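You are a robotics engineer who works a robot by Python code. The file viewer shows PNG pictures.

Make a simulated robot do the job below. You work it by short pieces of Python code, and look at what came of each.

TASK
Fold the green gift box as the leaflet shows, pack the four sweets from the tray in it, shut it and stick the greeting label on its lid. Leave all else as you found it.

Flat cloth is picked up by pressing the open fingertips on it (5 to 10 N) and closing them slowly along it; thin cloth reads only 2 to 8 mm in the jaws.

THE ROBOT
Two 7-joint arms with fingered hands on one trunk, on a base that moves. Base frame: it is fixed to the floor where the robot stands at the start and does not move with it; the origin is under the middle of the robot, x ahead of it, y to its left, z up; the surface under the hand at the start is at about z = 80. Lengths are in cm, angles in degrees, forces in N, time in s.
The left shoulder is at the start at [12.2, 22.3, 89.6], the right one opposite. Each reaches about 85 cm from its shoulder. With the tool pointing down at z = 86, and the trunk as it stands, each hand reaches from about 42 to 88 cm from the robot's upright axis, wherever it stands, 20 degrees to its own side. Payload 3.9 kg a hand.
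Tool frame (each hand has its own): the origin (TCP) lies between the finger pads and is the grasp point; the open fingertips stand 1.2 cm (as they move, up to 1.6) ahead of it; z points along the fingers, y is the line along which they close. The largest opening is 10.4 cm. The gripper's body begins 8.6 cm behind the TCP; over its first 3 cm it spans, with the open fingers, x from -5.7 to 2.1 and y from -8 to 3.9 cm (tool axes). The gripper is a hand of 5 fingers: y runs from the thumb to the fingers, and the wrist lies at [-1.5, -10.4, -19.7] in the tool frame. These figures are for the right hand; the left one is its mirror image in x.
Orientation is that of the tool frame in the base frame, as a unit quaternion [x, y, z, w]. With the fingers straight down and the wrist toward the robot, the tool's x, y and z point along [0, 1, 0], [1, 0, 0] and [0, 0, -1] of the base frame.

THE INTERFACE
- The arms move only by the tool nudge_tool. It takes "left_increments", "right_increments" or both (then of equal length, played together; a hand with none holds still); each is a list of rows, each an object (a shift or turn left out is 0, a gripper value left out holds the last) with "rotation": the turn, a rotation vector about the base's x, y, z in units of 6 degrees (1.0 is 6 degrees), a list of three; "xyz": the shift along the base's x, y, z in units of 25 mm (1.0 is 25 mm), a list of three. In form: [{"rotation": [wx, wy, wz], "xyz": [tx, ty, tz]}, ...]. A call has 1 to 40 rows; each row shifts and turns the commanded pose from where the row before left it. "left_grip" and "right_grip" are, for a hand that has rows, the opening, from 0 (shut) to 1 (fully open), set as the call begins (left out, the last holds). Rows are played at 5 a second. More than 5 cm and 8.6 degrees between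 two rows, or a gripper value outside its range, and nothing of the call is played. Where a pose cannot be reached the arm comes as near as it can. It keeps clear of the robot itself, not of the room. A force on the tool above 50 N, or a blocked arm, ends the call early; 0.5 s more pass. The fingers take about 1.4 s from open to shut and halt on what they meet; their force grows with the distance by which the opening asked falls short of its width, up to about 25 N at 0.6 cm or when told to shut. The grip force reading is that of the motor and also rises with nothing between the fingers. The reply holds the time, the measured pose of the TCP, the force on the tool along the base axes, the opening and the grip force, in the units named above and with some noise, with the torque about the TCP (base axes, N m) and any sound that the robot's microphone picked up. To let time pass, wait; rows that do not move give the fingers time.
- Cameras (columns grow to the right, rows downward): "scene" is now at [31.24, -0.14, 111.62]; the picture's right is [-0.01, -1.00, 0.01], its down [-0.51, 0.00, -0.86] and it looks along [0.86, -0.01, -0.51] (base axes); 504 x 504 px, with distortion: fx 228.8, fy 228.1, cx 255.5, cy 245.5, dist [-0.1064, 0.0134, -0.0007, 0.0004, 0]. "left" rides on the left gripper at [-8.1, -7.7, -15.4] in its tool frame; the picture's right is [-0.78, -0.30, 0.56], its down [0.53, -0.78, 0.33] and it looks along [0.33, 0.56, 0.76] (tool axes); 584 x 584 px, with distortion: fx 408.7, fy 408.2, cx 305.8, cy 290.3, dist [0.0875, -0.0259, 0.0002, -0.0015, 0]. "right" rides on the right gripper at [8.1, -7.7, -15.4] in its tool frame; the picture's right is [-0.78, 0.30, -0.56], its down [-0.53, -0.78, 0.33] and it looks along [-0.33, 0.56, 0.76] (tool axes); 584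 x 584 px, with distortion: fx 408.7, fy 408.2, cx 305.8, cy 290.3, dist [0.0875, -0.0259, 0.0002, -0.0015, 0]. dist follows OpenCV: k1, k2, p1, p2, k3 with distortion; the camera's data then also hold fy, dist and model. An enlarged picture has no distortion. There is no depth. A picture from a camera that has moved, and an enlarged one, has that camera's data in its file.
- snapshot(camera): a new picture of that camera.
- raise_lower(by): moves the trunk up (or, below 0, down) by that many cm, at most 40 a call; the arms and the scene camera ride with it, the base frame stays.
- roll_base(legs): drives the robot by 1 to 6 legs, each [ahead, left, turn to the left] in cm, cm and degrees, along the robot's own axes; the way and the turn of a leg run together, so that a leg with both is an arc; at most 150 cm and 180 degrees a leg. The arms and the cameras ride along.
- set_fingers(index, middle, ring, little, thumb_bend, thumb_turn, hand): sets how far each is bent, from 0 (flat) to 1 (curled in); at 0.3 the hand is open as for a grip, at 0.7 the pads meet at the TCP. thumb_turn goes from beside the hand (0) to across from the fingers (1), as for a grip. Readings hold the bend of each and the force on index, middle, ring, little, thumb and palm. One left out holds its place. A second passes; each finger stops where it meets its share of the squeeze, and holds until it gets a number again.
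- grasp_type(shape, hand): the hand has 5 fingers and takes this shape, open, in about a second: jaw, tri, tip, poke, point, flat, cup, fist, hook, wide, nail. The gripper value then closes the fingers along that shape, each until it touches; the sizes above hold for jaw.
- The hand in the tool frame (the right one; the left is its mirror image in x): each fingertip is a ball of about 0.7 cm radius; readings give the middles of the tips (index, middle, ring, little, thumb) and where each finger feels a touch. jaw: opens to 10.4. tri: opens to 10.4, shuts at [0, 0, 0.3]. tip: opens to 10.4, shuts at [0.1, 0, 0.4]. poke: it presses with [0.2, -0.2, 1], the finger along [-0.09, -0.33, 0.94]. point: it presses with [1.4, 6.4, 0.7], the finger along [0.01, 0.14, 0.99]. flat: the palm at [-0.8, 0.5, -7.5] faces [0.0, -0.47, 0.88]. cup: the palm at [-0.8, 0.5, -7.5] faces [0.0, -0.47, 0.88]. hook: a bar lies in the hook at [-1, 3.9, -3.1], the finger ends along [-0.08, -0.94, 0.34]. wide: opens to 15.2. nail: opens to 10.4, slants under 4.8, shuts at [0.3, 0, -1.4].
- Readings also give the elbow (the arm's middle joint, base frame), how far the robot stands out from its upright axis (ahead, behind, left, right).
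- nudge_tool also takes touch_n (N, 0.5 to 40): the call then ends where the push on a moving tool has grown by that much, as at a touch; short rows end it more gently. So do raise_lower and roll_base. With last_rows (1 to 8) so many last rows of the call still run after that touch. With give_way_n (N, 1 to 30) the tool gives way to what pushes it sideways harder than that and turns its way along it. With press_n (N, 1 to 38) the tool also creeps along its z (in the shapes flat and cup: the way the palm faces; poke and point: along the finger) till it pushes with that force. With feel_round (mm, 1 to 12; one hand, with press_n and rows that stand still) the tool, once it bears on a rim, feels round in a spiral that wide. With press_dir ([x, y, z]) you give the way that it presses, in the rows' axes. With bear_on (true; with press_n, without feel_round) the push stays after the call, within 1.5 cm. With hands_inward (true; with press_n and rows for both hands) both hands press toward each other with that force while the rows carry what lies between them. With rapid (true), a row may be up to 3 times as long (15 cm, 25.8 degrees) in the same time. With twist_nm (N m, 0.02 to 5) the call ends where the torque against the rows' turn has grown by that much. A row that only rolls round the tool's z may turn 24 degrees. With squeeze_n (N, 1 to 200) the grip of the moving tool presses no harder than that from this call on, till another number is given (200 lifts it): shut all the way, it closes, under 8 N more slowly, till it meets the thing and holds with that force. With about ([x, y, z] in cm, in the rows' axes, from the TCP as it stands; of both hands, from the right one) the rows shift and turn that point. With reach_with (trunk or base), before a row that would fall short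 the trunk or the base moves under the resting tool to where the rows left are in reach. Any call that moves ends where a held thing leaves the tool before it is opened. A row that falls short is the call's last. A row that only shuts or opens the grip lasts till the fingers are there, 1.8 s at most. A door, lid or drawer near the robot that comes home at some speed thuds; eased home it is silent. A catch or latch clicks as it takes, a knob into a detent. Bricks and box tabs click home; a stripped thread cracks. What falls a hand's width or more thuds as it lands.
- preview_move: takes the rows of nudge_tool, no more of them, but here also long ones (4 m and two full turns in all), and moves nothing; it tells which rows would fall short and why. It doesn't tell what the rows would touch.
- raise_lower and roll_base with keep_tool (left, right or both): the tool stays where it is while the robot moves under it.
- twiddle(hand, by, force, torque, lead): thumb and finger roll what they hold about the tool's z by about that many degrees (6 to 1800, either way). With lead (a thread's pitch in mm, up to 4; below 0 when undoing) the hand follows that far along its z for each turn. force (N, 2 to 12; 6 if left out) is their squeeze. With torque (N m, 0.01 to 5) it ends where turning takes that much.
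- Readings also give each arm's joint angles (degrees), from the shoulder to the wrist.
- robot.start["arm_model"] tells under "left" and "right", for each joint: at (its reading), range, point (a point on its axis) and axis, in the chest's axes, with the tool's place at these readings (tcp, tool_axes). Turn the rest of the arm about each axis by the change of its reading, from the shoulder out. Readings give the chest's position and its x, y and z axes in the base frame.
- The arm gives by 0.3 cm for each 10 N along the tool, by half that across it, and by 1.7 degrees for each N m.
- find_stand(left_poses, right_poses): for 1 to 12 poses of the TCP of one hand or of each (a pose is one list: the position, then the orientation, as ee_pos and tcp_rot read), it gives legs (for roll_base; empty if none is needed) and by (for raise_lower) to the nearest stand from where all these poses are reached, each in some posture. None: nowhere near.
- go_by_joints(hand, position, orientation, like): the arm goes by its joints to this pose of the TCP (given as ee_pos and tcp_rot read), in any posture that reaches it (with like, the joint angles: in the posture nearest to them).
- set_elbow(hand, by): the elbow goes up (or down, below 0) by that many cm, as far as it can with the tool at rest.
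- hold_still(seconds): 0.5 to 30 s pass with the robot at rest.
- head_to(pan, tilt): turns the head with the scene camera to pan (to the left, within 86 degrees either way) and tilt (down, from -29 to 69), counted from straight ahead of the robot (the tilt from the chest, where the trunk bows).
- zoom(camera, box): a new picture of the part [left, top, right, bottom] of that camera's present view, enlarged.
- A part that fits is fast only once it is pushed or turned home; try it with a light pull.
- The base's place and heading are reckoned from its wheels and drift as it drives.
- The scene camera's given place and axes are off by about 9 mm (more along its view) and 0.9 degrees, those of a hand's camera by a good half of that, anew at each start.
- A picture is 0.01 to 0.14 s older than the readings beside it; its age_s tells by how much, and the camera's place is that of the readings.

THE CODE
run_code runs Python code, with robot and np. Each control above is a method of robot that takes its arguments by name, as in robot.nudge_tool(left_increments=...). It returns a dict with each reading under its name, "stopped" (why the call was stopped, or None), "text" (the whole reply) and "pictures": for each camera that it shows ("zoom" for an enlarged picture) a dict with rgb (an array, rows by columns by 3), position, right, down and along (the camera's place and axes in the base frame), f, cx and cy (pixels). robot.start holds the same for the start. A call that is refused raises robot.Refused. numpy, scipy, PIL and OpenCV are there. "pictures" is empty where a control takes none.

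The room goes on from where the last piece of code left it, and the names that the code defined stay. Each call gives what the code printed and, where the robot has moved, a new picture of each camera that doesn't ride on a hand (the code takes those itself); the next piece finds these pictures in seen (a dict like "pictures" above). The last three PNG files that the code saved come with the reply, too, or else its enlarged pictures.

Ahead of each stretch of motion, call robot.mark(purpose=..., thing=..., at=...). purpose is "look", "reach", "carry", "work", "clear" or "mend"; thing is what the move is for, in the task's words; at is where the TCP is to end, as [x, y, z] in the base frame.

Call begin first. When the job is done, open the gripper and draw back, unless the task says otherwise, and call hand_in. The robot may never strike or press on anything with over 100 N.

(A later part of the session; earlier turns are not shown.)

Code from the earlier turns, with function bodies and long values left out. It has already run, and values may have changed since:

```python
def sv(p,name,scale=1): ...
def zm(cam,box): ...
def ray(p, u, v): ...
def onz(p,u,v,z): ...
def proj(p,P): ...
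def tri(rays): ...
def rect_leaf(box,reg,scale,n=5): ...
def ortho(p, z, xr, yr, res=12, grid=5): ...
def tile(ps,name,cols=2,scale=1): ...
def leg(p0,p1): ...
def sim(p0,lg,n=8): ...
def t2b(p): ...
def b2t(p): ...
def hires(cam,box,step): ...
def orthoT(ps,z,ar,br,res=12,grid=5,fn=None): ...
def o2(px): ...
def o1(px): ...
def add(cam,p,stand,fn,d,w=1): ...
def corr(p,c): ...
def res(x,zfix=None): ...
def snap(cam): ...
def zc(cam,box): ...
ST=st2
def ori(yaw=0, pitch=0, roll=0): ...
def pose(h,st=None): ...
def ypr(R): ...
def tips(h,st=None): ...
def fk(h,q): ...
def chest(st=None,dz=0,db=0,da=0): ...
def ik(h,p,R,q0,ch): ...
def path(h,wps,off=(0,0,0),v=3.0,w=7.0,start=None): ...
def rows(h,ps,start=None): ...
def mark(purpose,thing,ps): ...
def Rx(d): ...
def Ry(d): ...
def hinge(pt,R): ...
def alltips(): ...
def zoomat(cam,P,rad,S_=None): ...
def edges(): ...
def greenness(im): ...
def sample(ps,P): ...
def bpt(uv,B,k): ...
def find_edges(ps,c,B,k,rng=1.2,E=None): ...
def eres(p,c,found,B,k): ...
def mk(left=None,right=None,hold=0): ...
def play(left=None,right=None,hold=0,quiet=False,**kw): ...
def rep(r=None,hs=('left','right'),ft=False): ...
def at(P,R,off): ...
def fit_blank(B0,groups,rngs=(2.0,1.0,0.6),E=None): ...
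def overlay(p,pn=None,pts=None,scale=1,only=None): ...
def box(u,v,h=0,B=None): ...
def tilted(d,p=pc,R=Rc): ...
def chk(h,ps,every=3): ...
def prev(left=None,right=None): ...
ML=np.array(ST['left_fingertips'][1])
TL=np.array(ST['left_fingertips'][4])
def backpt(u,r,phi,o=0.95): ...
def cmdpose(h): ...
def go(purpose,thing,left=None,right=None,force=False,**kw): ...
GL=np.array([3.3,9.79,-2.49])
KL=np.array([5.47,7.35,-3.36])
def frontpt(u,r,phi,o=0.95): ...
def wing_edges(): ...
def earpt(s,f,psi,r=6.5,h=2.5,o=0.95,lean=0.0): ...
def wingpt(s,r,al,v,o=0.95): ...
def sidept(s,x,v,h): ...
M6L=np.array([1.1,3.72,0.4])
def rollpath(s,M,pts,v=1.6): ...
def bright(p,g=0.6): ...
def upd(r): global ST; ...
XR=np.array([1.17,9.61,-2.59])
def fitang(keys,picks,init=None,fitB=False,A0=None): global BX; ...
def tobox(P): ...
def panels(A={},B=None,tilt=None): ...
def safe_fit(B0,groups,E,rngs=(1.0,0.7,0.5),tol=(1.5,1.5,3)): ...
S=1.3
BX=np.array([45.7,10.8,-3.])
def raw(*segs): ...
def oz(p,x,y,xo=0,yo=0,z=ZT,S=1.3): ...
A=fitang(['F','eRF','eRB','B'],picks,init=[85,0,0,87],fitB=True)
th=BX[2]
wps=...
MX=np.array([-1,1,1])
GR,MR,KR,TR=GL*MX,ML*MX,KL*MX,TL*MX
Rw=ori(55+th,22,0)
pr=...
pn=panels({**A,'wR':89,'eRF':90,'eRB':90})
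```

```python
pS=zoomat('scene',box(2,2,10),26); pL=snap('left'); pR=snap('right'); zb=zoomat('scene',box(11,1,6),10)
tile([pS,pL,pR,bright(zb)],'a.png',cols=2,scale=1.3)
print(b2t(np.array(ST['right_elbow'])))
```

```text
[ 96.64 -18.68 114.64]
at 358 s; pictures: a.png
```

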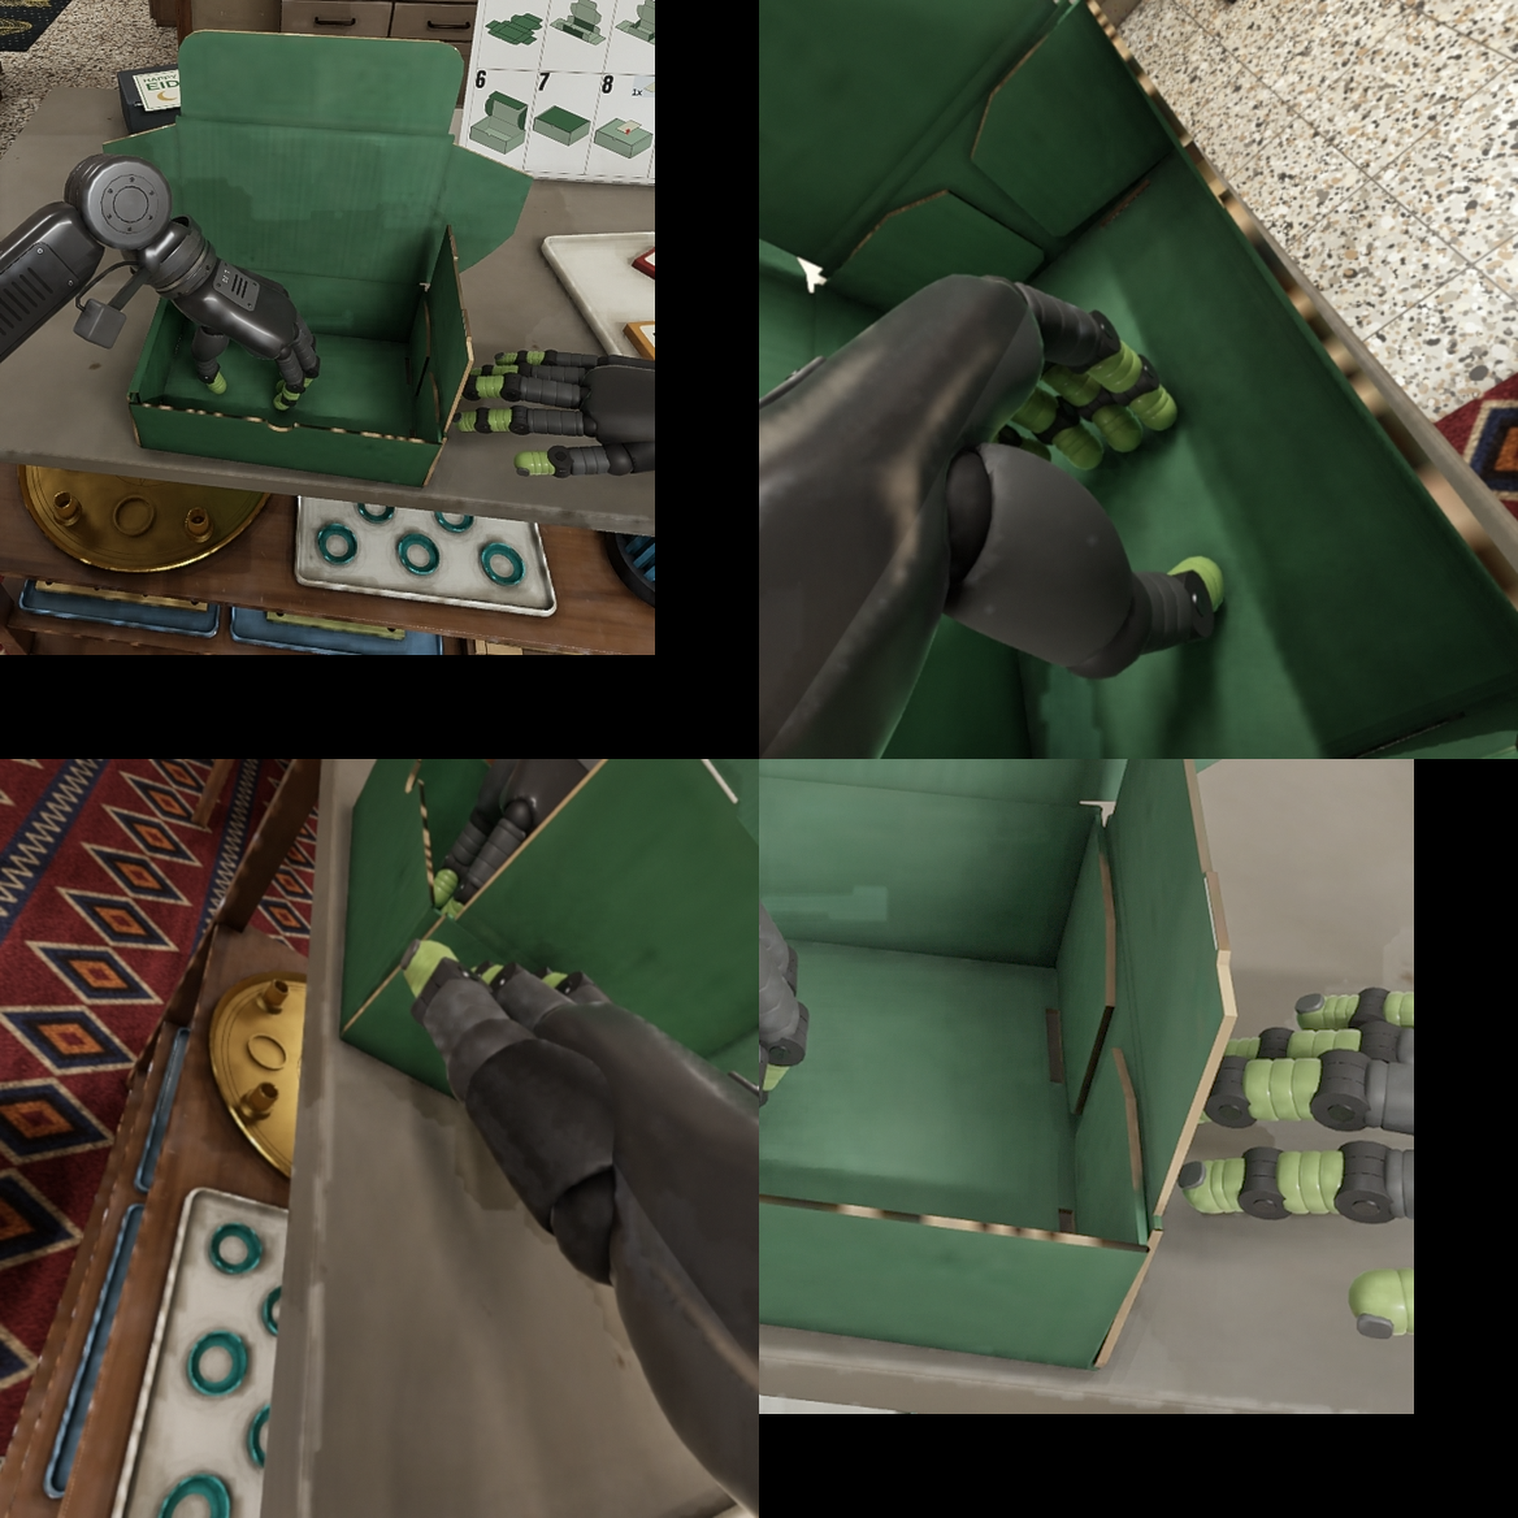

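```python
picks=[(pS,S,0,0,n,i,px) for n,i,px in [('F',3,(131,404)),('F',0,(141,446)),('F',1,(424,484)),('F',2,(441,441)),('dR',4,(532,177)),('dL',4,(103,143))]]
picks+=[(zb,S,759,759,n,i,px) for n,i,px in [('F',2,(1147,1248)),('wR',0,(1100,1365)),('wR',1,(1156,1235)),('iR',1,(1229,1015)),('sRB',3,(1046,1008)),('sRB',0,(1050,1082)),('sRF',0,(1059,1211)),('eRB',2,(1110,1007)),('eRF',2,(1118,1050))]]
picks+=[(pR,S,0,759,'wR',0,(342,1036)),(pR,S,0,759,'F',0,(354,803))]
ANG={'B':88,'F':85,'eLF':90,'eLB':90,'wL':90,'iL':180,'lid':-3}
A=fitang(['F','eRF','eRB','B','wR','iR'],picks,init=[85,90,90,87,88,0],fitB=True); th=BX[2]
pn=panels(A); print([tobox(t).round(1).tolist() for t in tips('right')],[tobox(t).round(1).tolist() for t in tips('left')])
tile([overlay(p,pn,None,1.3) for p in (pS,pL,pR,bright(zb))],'a.png',cols=2)
```

```text
{'F': 86.7, 'eRF': 89.4, 'eRB': 90.0, 'B': 87.5, 'wR': 90.0, 'iR': 0.7} [45.41 10.63 -2.34] res [ 2.  2.  5.  3.  2.  1.  1.  4. 11.  5.  1.  3.  3.  1.  3. 11.  7.]
[[13.7, -5.5, 6.9], [13.1, -3.3, 7.5], [14.5, -1.3, 7.0], [17.4, 0.4, 7.7], [17.3, -9.6, 8.3]] [[-0.6, -1.9, 0.9], [-0.5, -0.2, 1.0], [-0.3, 1.5, 1.3], [-0.0, 2.9, 2.6], [-6.6, -0.9, 0.9]]
at 358 s; pictures: a.png
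```

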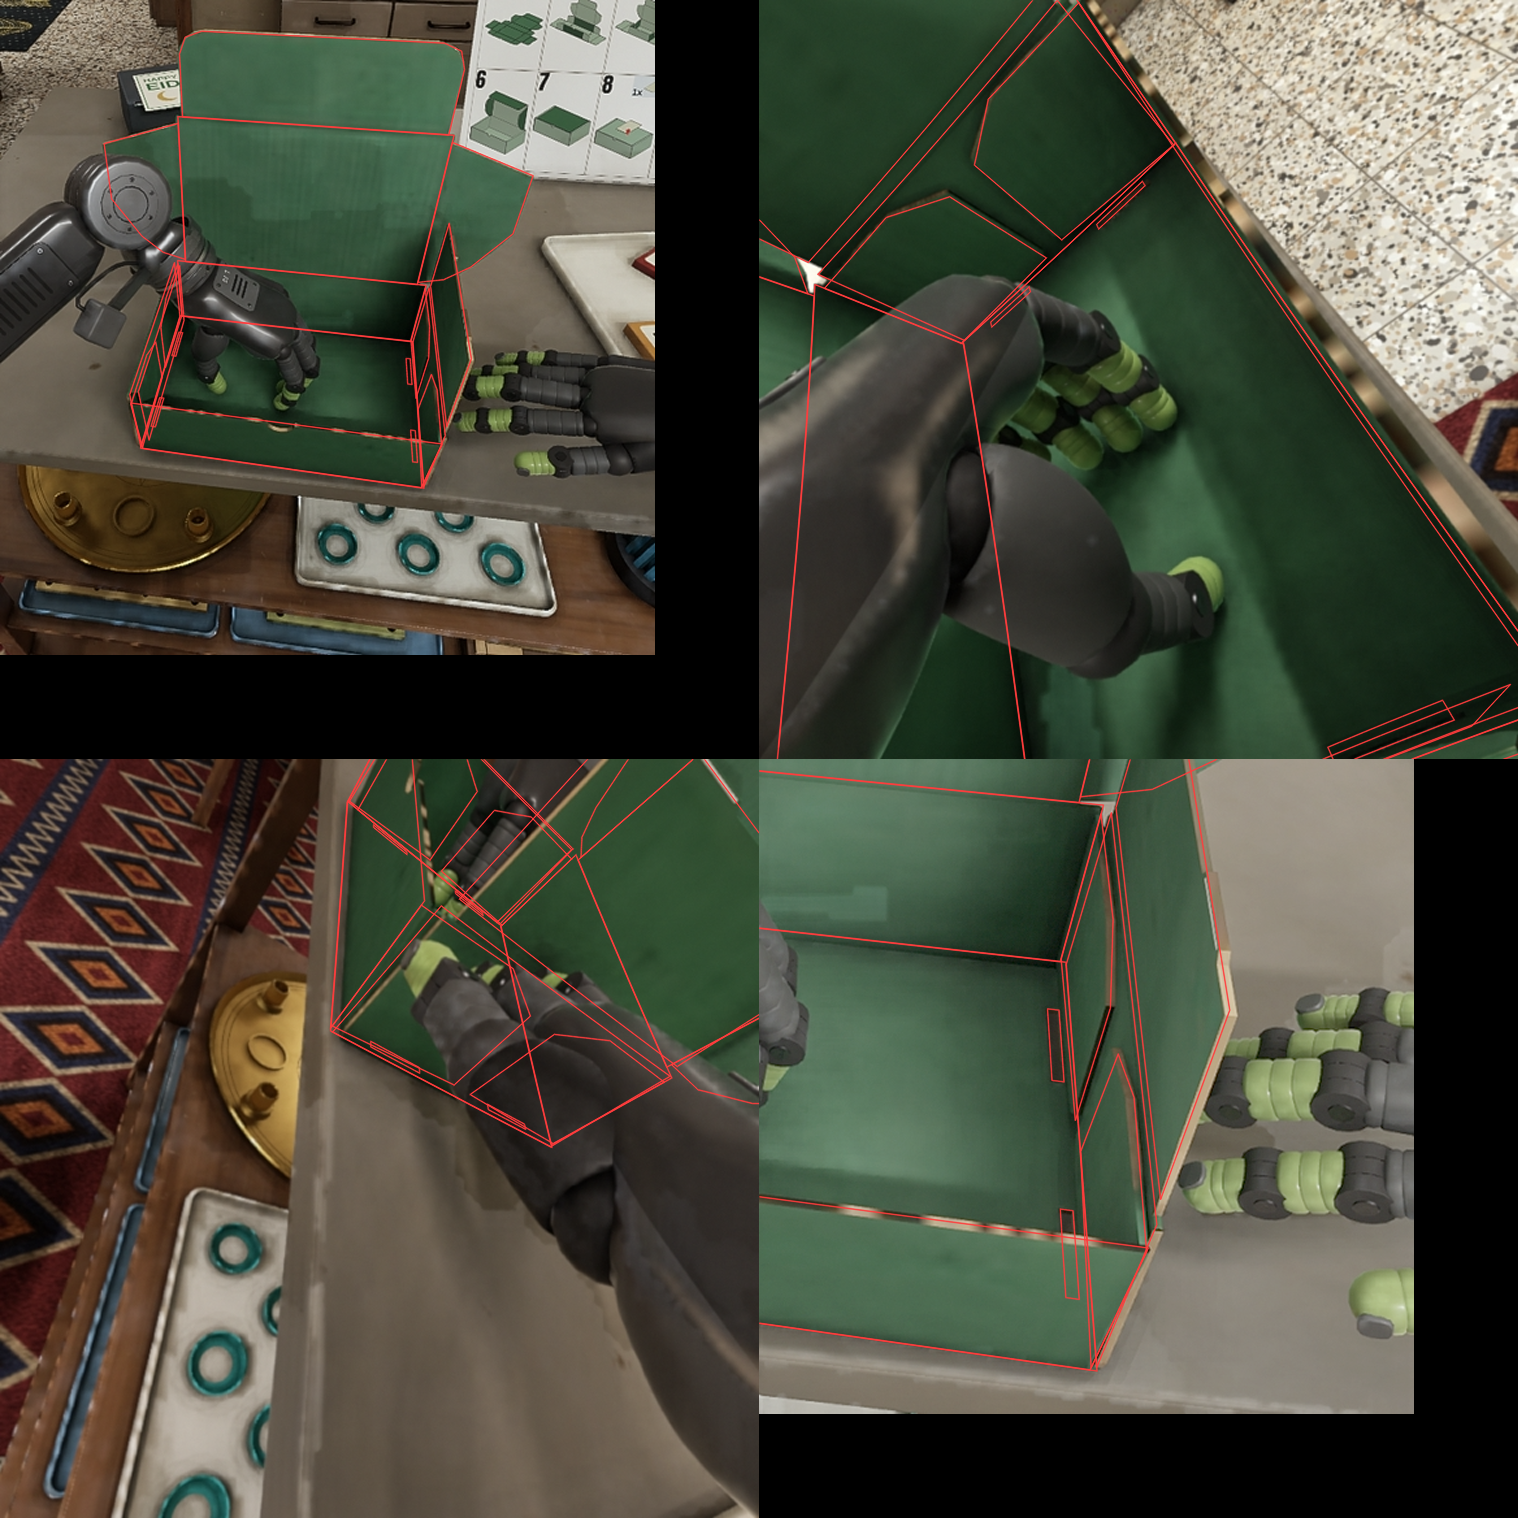

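```python
M6R=M6L*MX
pr=path('right',[(sidept(1,-5,-0.8,10.3),ori(88+th,10,0),1.6)],off=MR)
go('work','green gift box: right side',right=pr,quiet=True)
upd(robot.grasp_type(shape='jaw',hand='right')); rep(hs=['right'],ft=True); print([tobox(t).round(1).tolist() for t in tips('right')])
pS=zoomat('scene',box(12,2,8),18); pL=snap('left')
pn=panels({**A,'wR':58}); tile([overlay(pS,pn,alltips(),1.3),overlay(pL,pn,None,1.3)],'a.png')
pr=path('right',rollpath(1,M6R,[(-6.5,10.3,17)],2.2)+rollpath(1,M6R,[(-1.6,11.8,18),(1.8,12.2,14),(4.5,11.3,7),(5.9,9.4,0)],1.7),off=M6R)
chk('right',pr,3); a,n=mk(None,pr); print([l for l in robot.preview_move(**a)['text'].split('\n') if 'fingertips at' not in l])
```

```text
t 360.1 stopped: None
  right p [72.69  7.09 86.75] ypr [85.5 10.1  0.2] F [ 0.5  0.4 -0.4] w 9.96 ff [0.1, 0.1, 0.1, 0.0, 0.0, 0.0] q [-58. 120.  43.  91. 156. -55. -90.]
   tips [[66.94, 6.96, 87.42], [66.7, 8.62, 87.42], [66.69, 10.36, 87.97], [67.34, 12.05, 90.0], [77.75, 5.72, 85.46]] [0.3, 0.29, 0.27, 0.24, 0.32, 0.91]
[[21.7, -2.8, 7.2], [21.4, -1.1, 7.2], [21.3, 0.6, 7.7], [21.9, 2.3, 9.8], [32.5, -3.6, 5.2]]
   0 [-60. 121.  46.  90. 158. -55. -89.] 0.0 elb [ 95. -19. 115.] wr [ 86.   8. 105.]
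   3 [-62. 123.  52.  91. 161. -53. -87.] 0.0 elb [ 94. -17. 115.] wr [ 82.   9. 106.]
   6 [-63. 126.  55.  93. 161. -49. -83.] 0.0 elb [ 94. -16. 116.] wr [ 79.   9. 107.]
   9 [-62. 131.  56.  95. 156. -46. -74.] 0.0 elb [ 92. -14. 117.] wr [ 75.   9. 109.]
   12 [-60. 140.  55.  95. 144. -44. -59.] 0.0 elb [ 88. -11. 119.] wr [ 68.  10. 110.]
   13 [-61. 143.  56.  95. 139. -44. -54.] 0.0 elb [ 86. -10. 119.] wr [ 66.  10. 110.]
['every row is in reach']
at 360 s; pictures: scene, a.png
```

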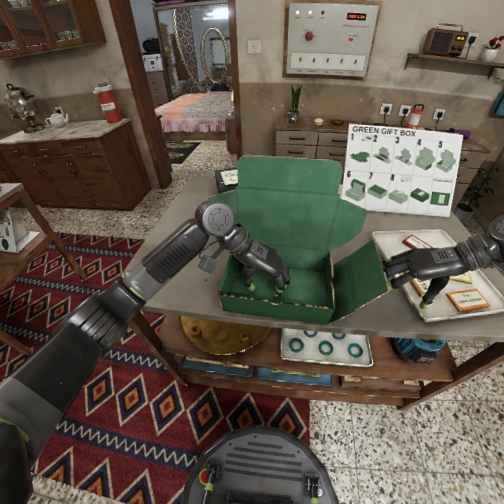

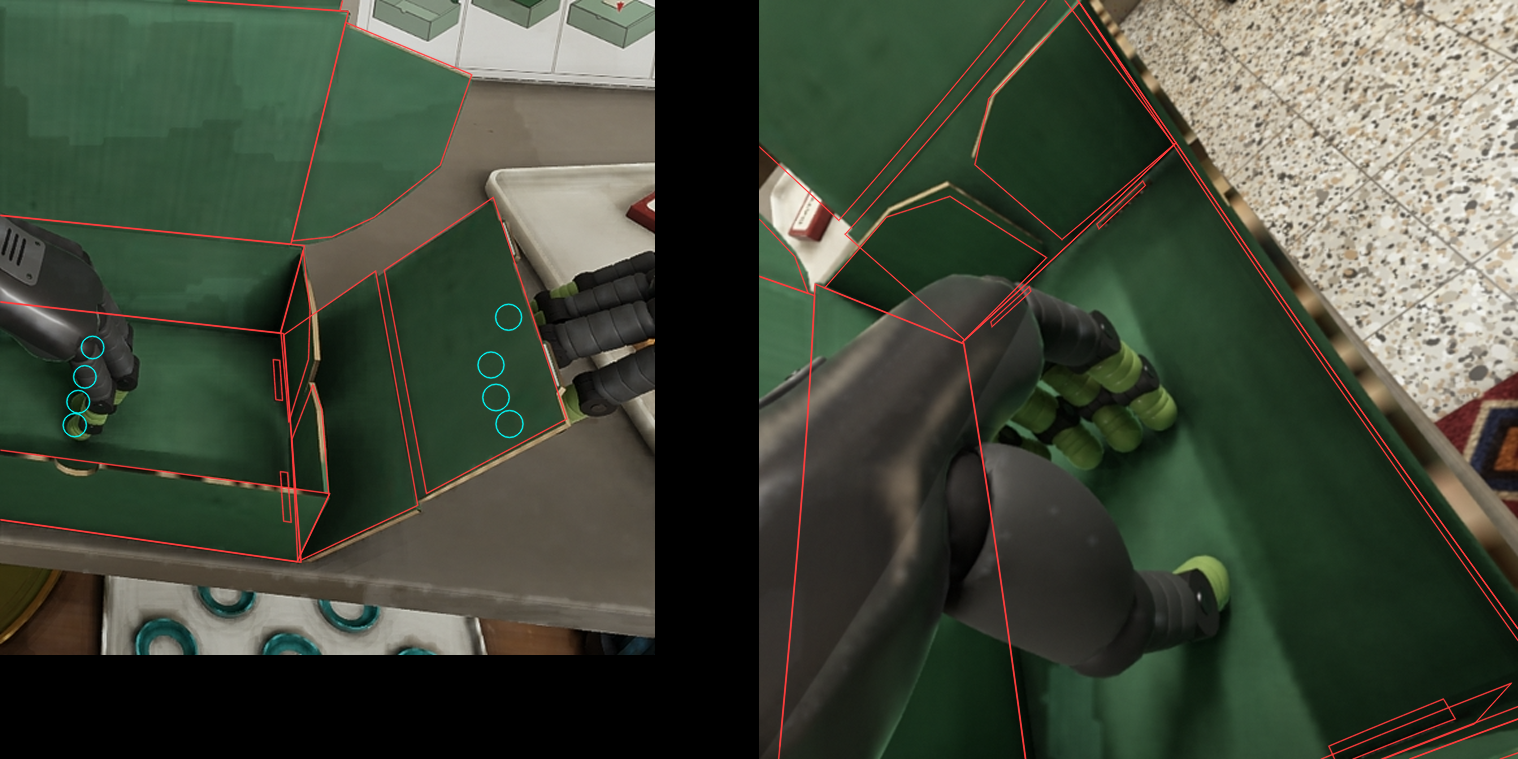

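```python
def pv(left=None,right=None):
    a,n=mk(left,right); t=robot.preview_move(**{k:v[:40] for k,v in a.items()})['text']; print([l for l in t.split('\n') if 'fingertips at' not in l])
pr=path('right',rollpath(1,M6R,[(-6.5,10.3,17)],2.2)+rollpath(1,M6R,[(-1.6,11.8,18),(1.8,12.2,14),(4.5,11.3,7),(5.9,9.4,0),(5.5,7.9,0),(5.3,5.4,0)],1.7),off=M6R)
pr2=pr+path('right',[(sidept(1,0.4,-1,3.7),ori(90+th),1)],start=pr[-1])
chk('right',pr2,3); pv(None,pr2)
pr3=pr2+path('right',[(sidept(1,0.4,-1,12),ori(90+th),4),((84,17,88),ori(30),4)],start=pr2[-1]); pv(None,pr3); chk('right',pr3,4)
```

```text
0 [-60. 121.  46.  90. 158. -55. -89.] 0.0 elb [ 95. -19. 115.] wr [ 86.   8. 105.]
   3 [-62. 123.  52.  91. 161. -53. -87.] 0.0 elb [ 94. -17. 115.] wr [ 82.   9. 106.]
   6 [-63. 126.  55.  93. 161. -49. -83.] 0.0 elb [ 94. -16. 116.] wr [ 79.   9. 107.]
   9 [-62. 131.  56.  95. 156. -46. -74.] 0.0 elb [ 92. -14. 117.] wr [ 75.   9. 109.]
   12 [-60. 140.  55.  95. 144. -44. -59.] 0.0 elb [ 88. -11. 119.] wr [ 68.  10. 110.]
   15 [-63. 143.  54.  95. 140. -41. -57.] 0.0 elb [ 86. -10. 118.] wr [ 66.  10. 107.]
   18 [-65. 143.  52.  94. 141. -40. -62.] 0.0 elb [ 87. -10. 117.] wr [ 67.  10. 104.]
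   19 [-66. 143.  52.  93. 142. -40. -64.] 0.0 elb [ 87. -10. 117.] wr [ 68.  10. 104.]
['every row is in reach']
['every row is in reach']
   0 [-60. 121.  46.  90. 158. -55. -89.] 0.0 elb [ 95. -19. 115.] wr [ 86.   8. 105.]
   4 [-63. 124.  53.  92. 161. -52. -86.] 0.0 elb [ 94. -17. 115.] wr [ 81.   9. 106.]
   8 [-62. 129.  55.  94. 157. -47. -77.] 0.0 elb [ 92. -15. 116.] wr [ 76.   9. 108.]
   12 [-60. 140.  55.  95. 144. -43. -59.] 0.0 elb [ 88. -11. 119.] wr [ 68.  10. 110.]
   16 [-64. 143.  53.  94. 140. -40. -58.] 0.0 elb [ 86. -10. 118.] wr [ 67.  10. 106.]
   20 [-63. 142.  53.  94. 141. -43. -61.] 0.0 elb [ 87. -10. 118.] wr [ 68.  10. 106.]
   24 [-55. 134.  50.  95. 139. -45. -52.] 0.0 elb [ 90. -14. 120.] wr [ 74.  10. 111.]
   28 [-50. 125.  40.  91. 134. -38. -40.] 0.0 elb [ 94. -18. 119.] wr [ 84.   9. 109.]
   31 [-49. 123.  33.  83. 131. -34. -30.] 0.0 elb [ 95. -19. 118.] wr [ 91.   9. 108.]
at 360 s; pictures: scene
```

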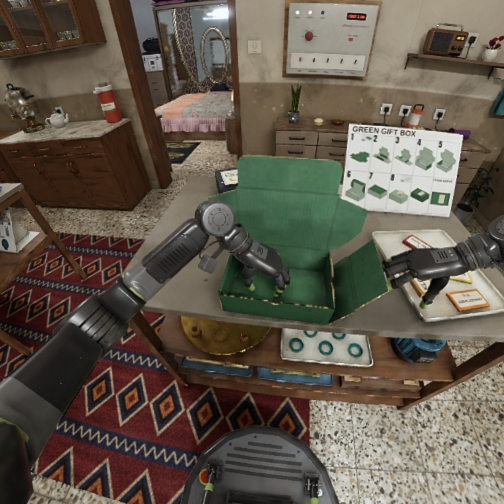

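```python
pr=path('right',rollpath(1,M6R,[(-6.5,10.3,17)],2.0)+rollpath(1,M6R,[(-1.6,11.8,18),(1.8,12.2,14),(4.5,11.3,7),(5.9,9.4,0)],1.7),off=M6R)
go('work','green gift box: right side',right=pr,right_grip=0.58,hold=1); rep(ft=True); print([tobox(t).round(1).tolist() for t in tips('right')])
pS=zoomat('scene',box(8,0,6),14); pL=snap('left'); pR=snap('right'); zr=zoomat('right',box(12,-7,7),3.5)
pn=panels({**A,'wR':90,'iR':90}); tile([overlay(pS,pn,alltips(),1.3),overlay(pL,pn,None,1.3),overlay(pR,pn,None,1.3),overlay(bright(zr),None,None,1.3)],'a.png')
```

```text
t 363.9 stopped: None
  right p [55.55  9.23 90.13] ypr [85.8 -0.2 -0.3] F [ 0.1 -0.9  1.5] w 6.17 ff [1.1, 0.7, 0.1, 0.0, 0.0, 0.0] q [-58. 144.  51.  95. 144. -42. -58.]
t 363.9 stopped: None
  left p [41.58  9.52 81.34] ypr [-94.9   0.6   0.8] F [ 0.2  4.7 20.2] w 4.87 ff [0.8, 0.0, 0.0, 0.1, 19.1, 0.0] q [ 58.  21. -46.  85.  79. -85. -49.]
   tips [[44.55, 8.67, 80.98], [44.65, 10.35, 81.06], [44.95, 12.07, 81.33], [45.29, 13.39, 82.63], [38.36, 9.79, 81.08]] [0.52, 0.52, 0.52, 0.52, 0.5, 1.0]
  right p [55.55  9.23 90.13] ypr [85.8 -0.2 -0.3] F [ 0.1 -0.9  1.5] w 6.17 ff [1.1, 0.7, 0.1, 0.0, 0.0, 0.0] q [-58. 144.  51.  95. 144. -42. -58.]
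   tips [[51.64, 8.79, 89.75], [51.77, 10.72, 89.78], [51.94, 12.2, 90.17], [51.87, 13.75, 91.3], [59.3, 8.93, 89.78]] [0.45, 0.46, 0.47, 0.47, 0.47, 1.0]
[[6.3, -1.6, 9.5], [6.4, 0.3, 9.5], [6.5, 1.8, 9.9], [6.3, 3.4, 11.0], [13.9, -1.1, 9.5]]
at 364 s; pictures: scene, a.png
```

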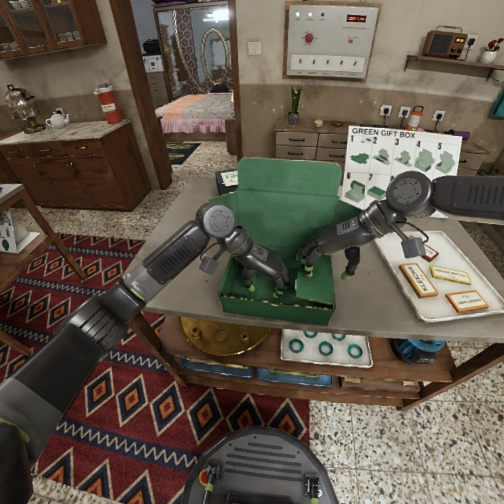

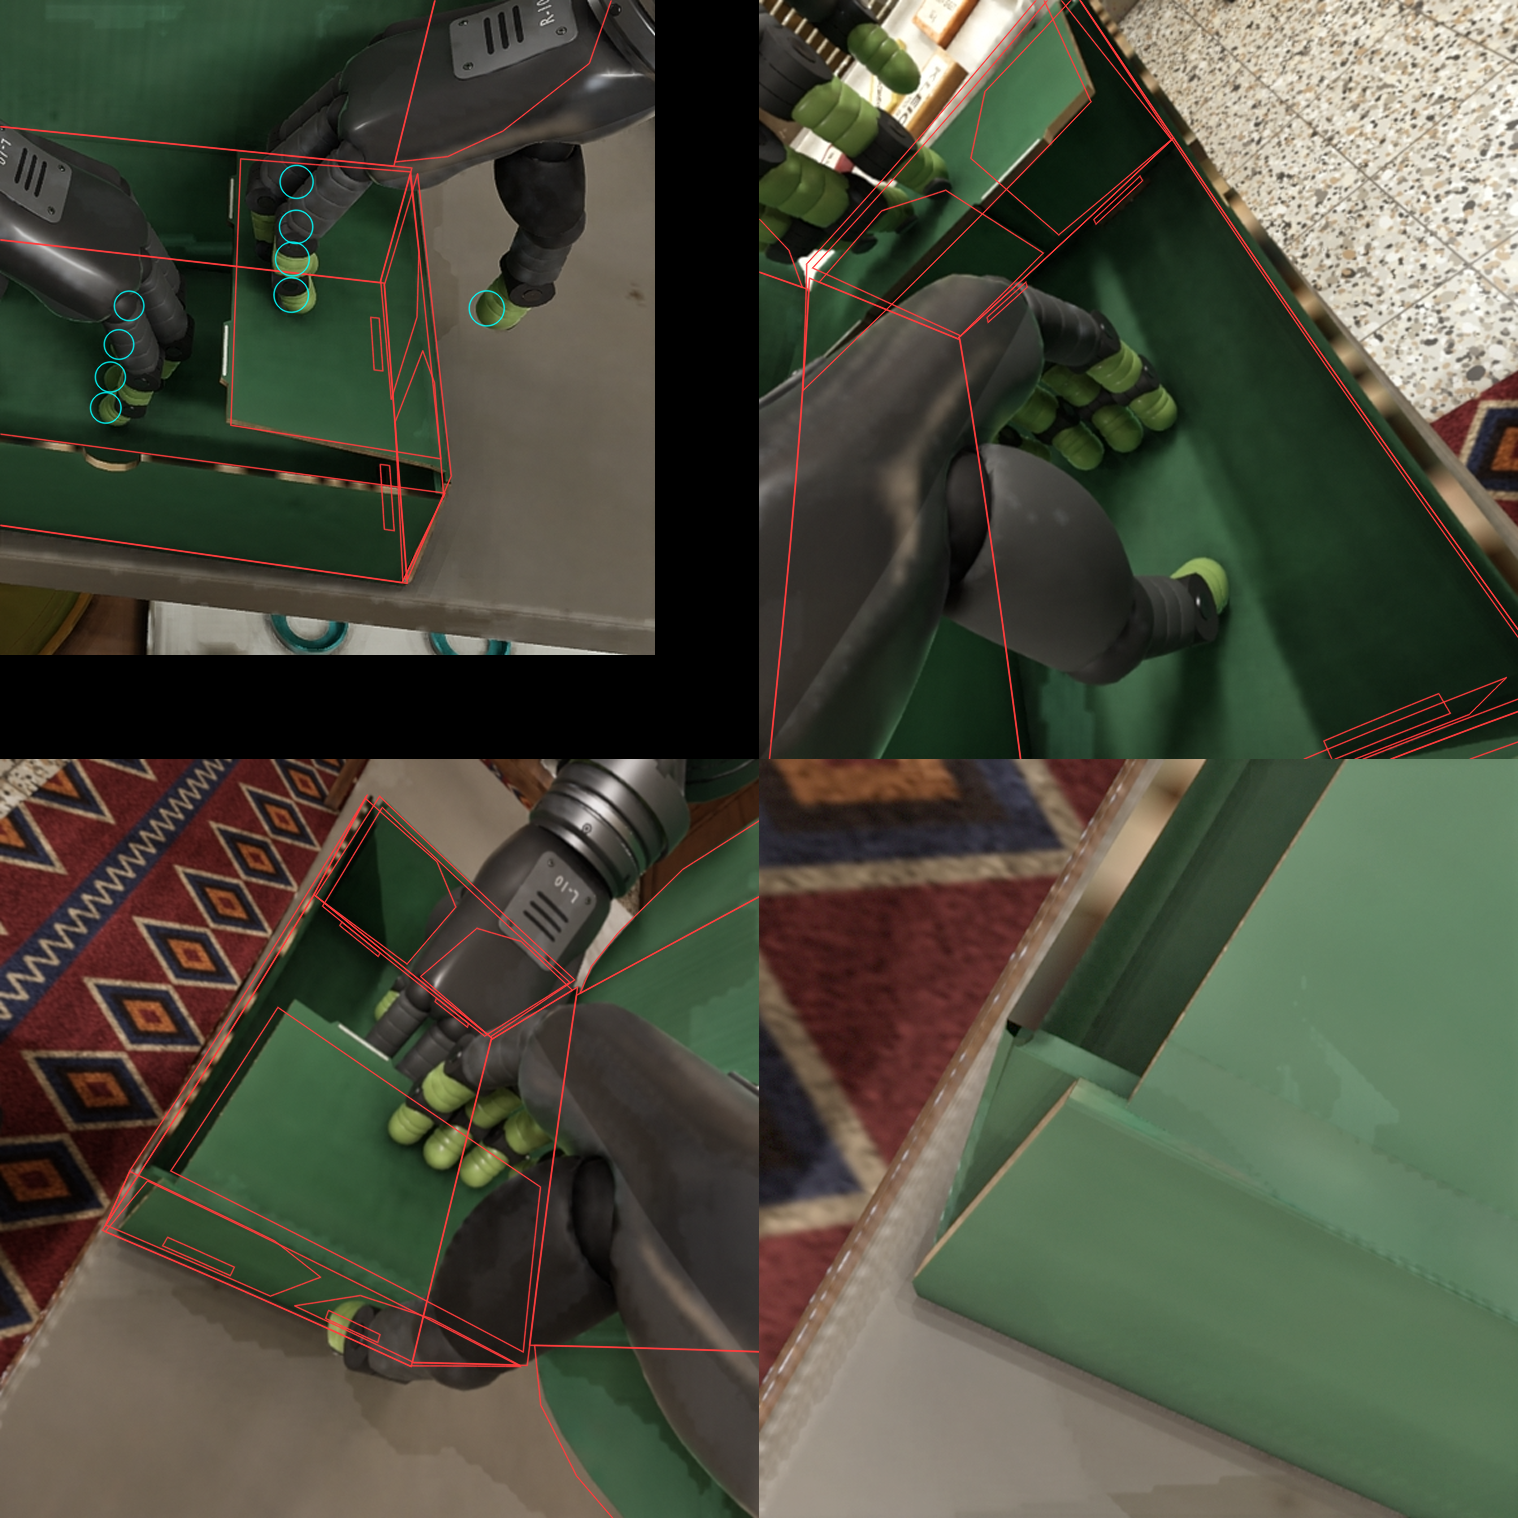

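```python
pr=path('right',rollpath(1,M6R,[(5.7,7.7,0),(5.5,6.3,0),(5.2,5.3,0)],0.55),off=M6R)
go('work','green gift box: right side',right=pr,hold=1,touch_n=10); rep(ft=True); print([tobox(t).round(1).tolist() for t in tips('right')])
pS=zoomat('scene',box(8,0,6),14); pL=snap('left'); zs=zoomat('scene',box(11,-6,7),3.5); zr=zoomat('right',box(12,-7,7),3.5)
pn=panels({**A,'wR':90,'iR':130}); tile([overlay(pS,pn,alltips(),1.3),overlay(pL,None,None,1.3),overlay(bright(zs),None,None,1.3),overlay(bright(zr),None,None,1.3)],'a.png')
```

```text
t 366.4 stopped: None
  right p [55.95  9.01 85.87] ypr [85.8  0.   0.3] F [-1.2  1.3  1.8] w 6.03 ff [0.1, 2.1, 0.1, 0.1, 0.0, 0.1] q [-64. 144.  51.  94. 142. -39. -60.]
t 366.4 stopped: None
  left p [41.63  9.38 81.59] ypr [-94.9   0.6   0.8] F [ 0.4  3.2 20.5] w 4.79 ff [0.0, 0.0, 0.0, 0.0, 21.1, 0.0] q [ 58.  21. -46.  85.  79. -85. -49.]
   tips [[44.59, 8.54, 81.23], [44.7, 10.22, 81.31], [44.99, 11.93, 81.58], [45.34, 13.26, 82.88], [38.5, 9.66, 81.21]] [0.52, 0.52, 0.52, 0.52, 0.52, 1.0]
  right p [55.95  9.01 85.87] ypr [85.8  0.   0.3] F [-1.2  1.3  1.8] w 6.03 ff [0.1, 2.1, 0.1, 0.1, 0.0, 0.1] q [-64. 144.  51.  94. 142. -39. -60.]
   tips [[52.25, 8.72, 85.44], [52.34, 10.35, 85.52], [52.34, 11.97, 85.9], [52.28, 13.54, 87.01], [59.7, 8.7, 85.51]] [0.47, 0.47, 0.47, 0.47, 0.47, 1.0]
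[[6.9, -1.6, 5.2], [6.9, -0.0, 5.3], [6.9, 1.6, 5.7], [6.7, 3.2, 6.8], [14.4, -1.3, 5.3]]
at 366 s; pictures: scene, a.png
```

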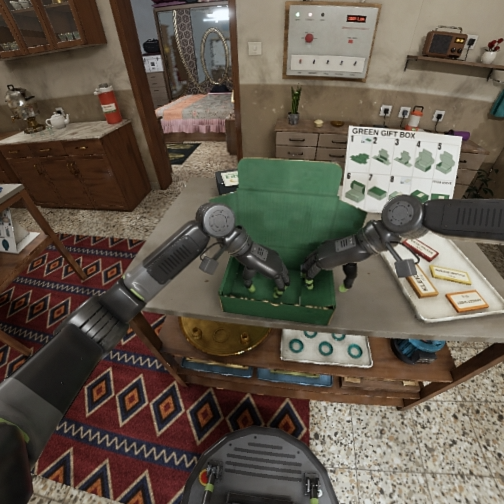

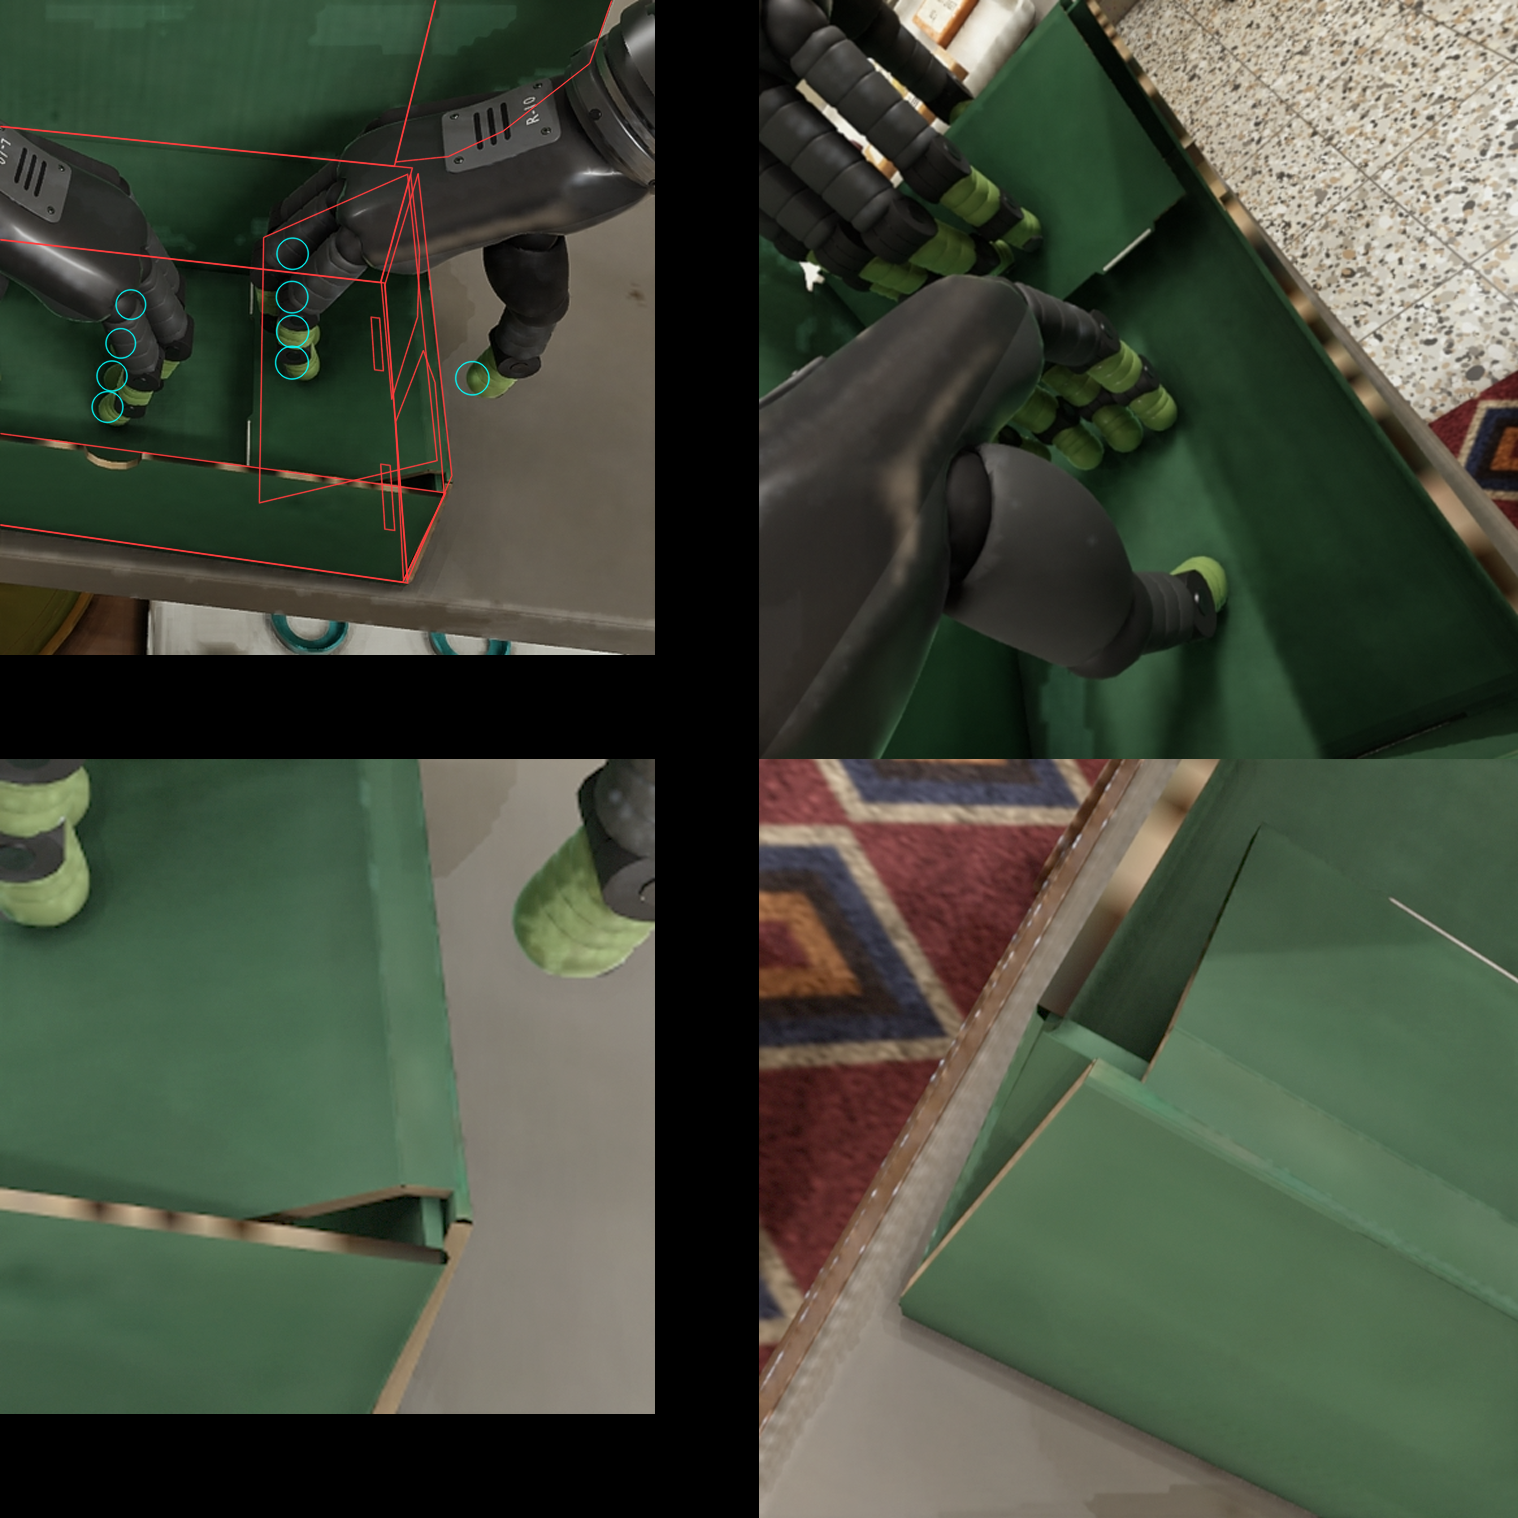

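```python
Rq=ori(89+th)
go('work','green gift box: right side',right=path('right',[(sidept(1,1.35,-0.9,4.6),Rq,0.35)]),right_grip=0.41,squeeze_n=20)
if ST['right_finger forces'][0]+ST['right_finger forces'][1]<8:
    go('work','green gift box: right side',right=path('right',[(sidept(1,0.9,-0.9,4.1),Rq,0.3)]),right_grip=0.27)
if ST['right_finger forces'][0]+ST['right_finger forces'][1]<10:
    go('work','green gift box: right side',right=path('right',[(sidept(1,0.35,-0.9,3.7),Rq,0.3)]),right_grip=0,hold=4)
rep(ft=True); print([tobox(t).round(1).tolist() for t in tips('right')])
pS=zoomat('scene',box(8,0,6),14); zl=zoomat('left',box(11.7,-4,1),4); zs=zoomat('scene',box(11,-6,7),3.5); zr=zoomat('right',box(12,-7,7),3.5)
tile([pS,bright(zl,.5),bright(zs),bright(zr)],'a.png',scale=1.3)
```

```text
t 367.7 stopped: None
  right p [56.04  9.12 84.97] ypr [86.8  0.1 -0.1] F [-2.6 -1.   0.8] w 4.35 ff [2.1, 0.7, 0.0, 0.1, 0.1, 0.0] q [-65. 144.  52.  94. 142. -38. -62.]
t 369.3 stopped: stopped in row 4 (right hand): the held thing left the tool; the commanded pose is now the measured one
  right p [56.48  9.17 84.5 ] ypr [86.7  0.3 -0.1] F [-1.8 -0.3  1.3] w 3.59 ff [1.9, 0.6, 0.2, 0.0, 0.1, 0.1] q [-66. 143.  52.  94. 142. -38. -63.]
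t 370.4 stopped: stopped in row 4 (right hand): the held thing left the tool; the commanded pose is now the measured one
  right p [56.61  9.09 84.14] ypr [86.7  0.3 -0.2] F [-1.8  0.6  0. ] w 3.14 ff [2.0, 0.5, 0.1, 0.0, 1.4, 0.0] q [-66. 143.  52.  94. 142. -38. -63.]
t 370.4 stopped: stopped in row 4 (right hand): the held thing left the tool; the commanded pose is now the measured one
  left p [41.6   9.41 81.59] ypr [-94.8   0.5   0.7] F [-1.3  4.  21.9] w 4.78 ff [0.0, 0.0, 0.0, 0.0, 21.4, 0.1] q [ 58.  21. -46.  85.  79. -85. -48.]
   tips [[44.57, 8.57, 81.23], [44.67, 10.25, 81.3], [44.96, 11.97, 81.57], [45.3, 13.3, 82.86], [38.5, 9.64, 81.26]] [0.52, 0.52, 0.52, 0.52, 0.52, 1.0]
  right p [56.61  9.09 84.14] ypr [86.7  0.3 -0.2] F [-1.8  0.6  0. ] w 3.14 ff [2.0, 0.5, 0.1, 0.0, 1.4, 0.0] q [-66. 143.  52.  94. 142. -38. -63.]
   tips [[54.18, 8.57, 83.85], [54.23, 10.34, 83.85], [54.32, 11.9, 84.16], [54.67, 13.4, 85.3], [57.88, 8.83, 84.04]] [0.57, 0.57, 0.57, 0.6, 0.62, 1.0]
[[8.8, -1.7, 3.6], [8.8, 0.1, 3.6], [8.9, 1.6, 3.9], [9.1, 3.1, 5.0], [12.5, -1.3, 3.8]]
at 370 s; pictures: scene, a.png
```

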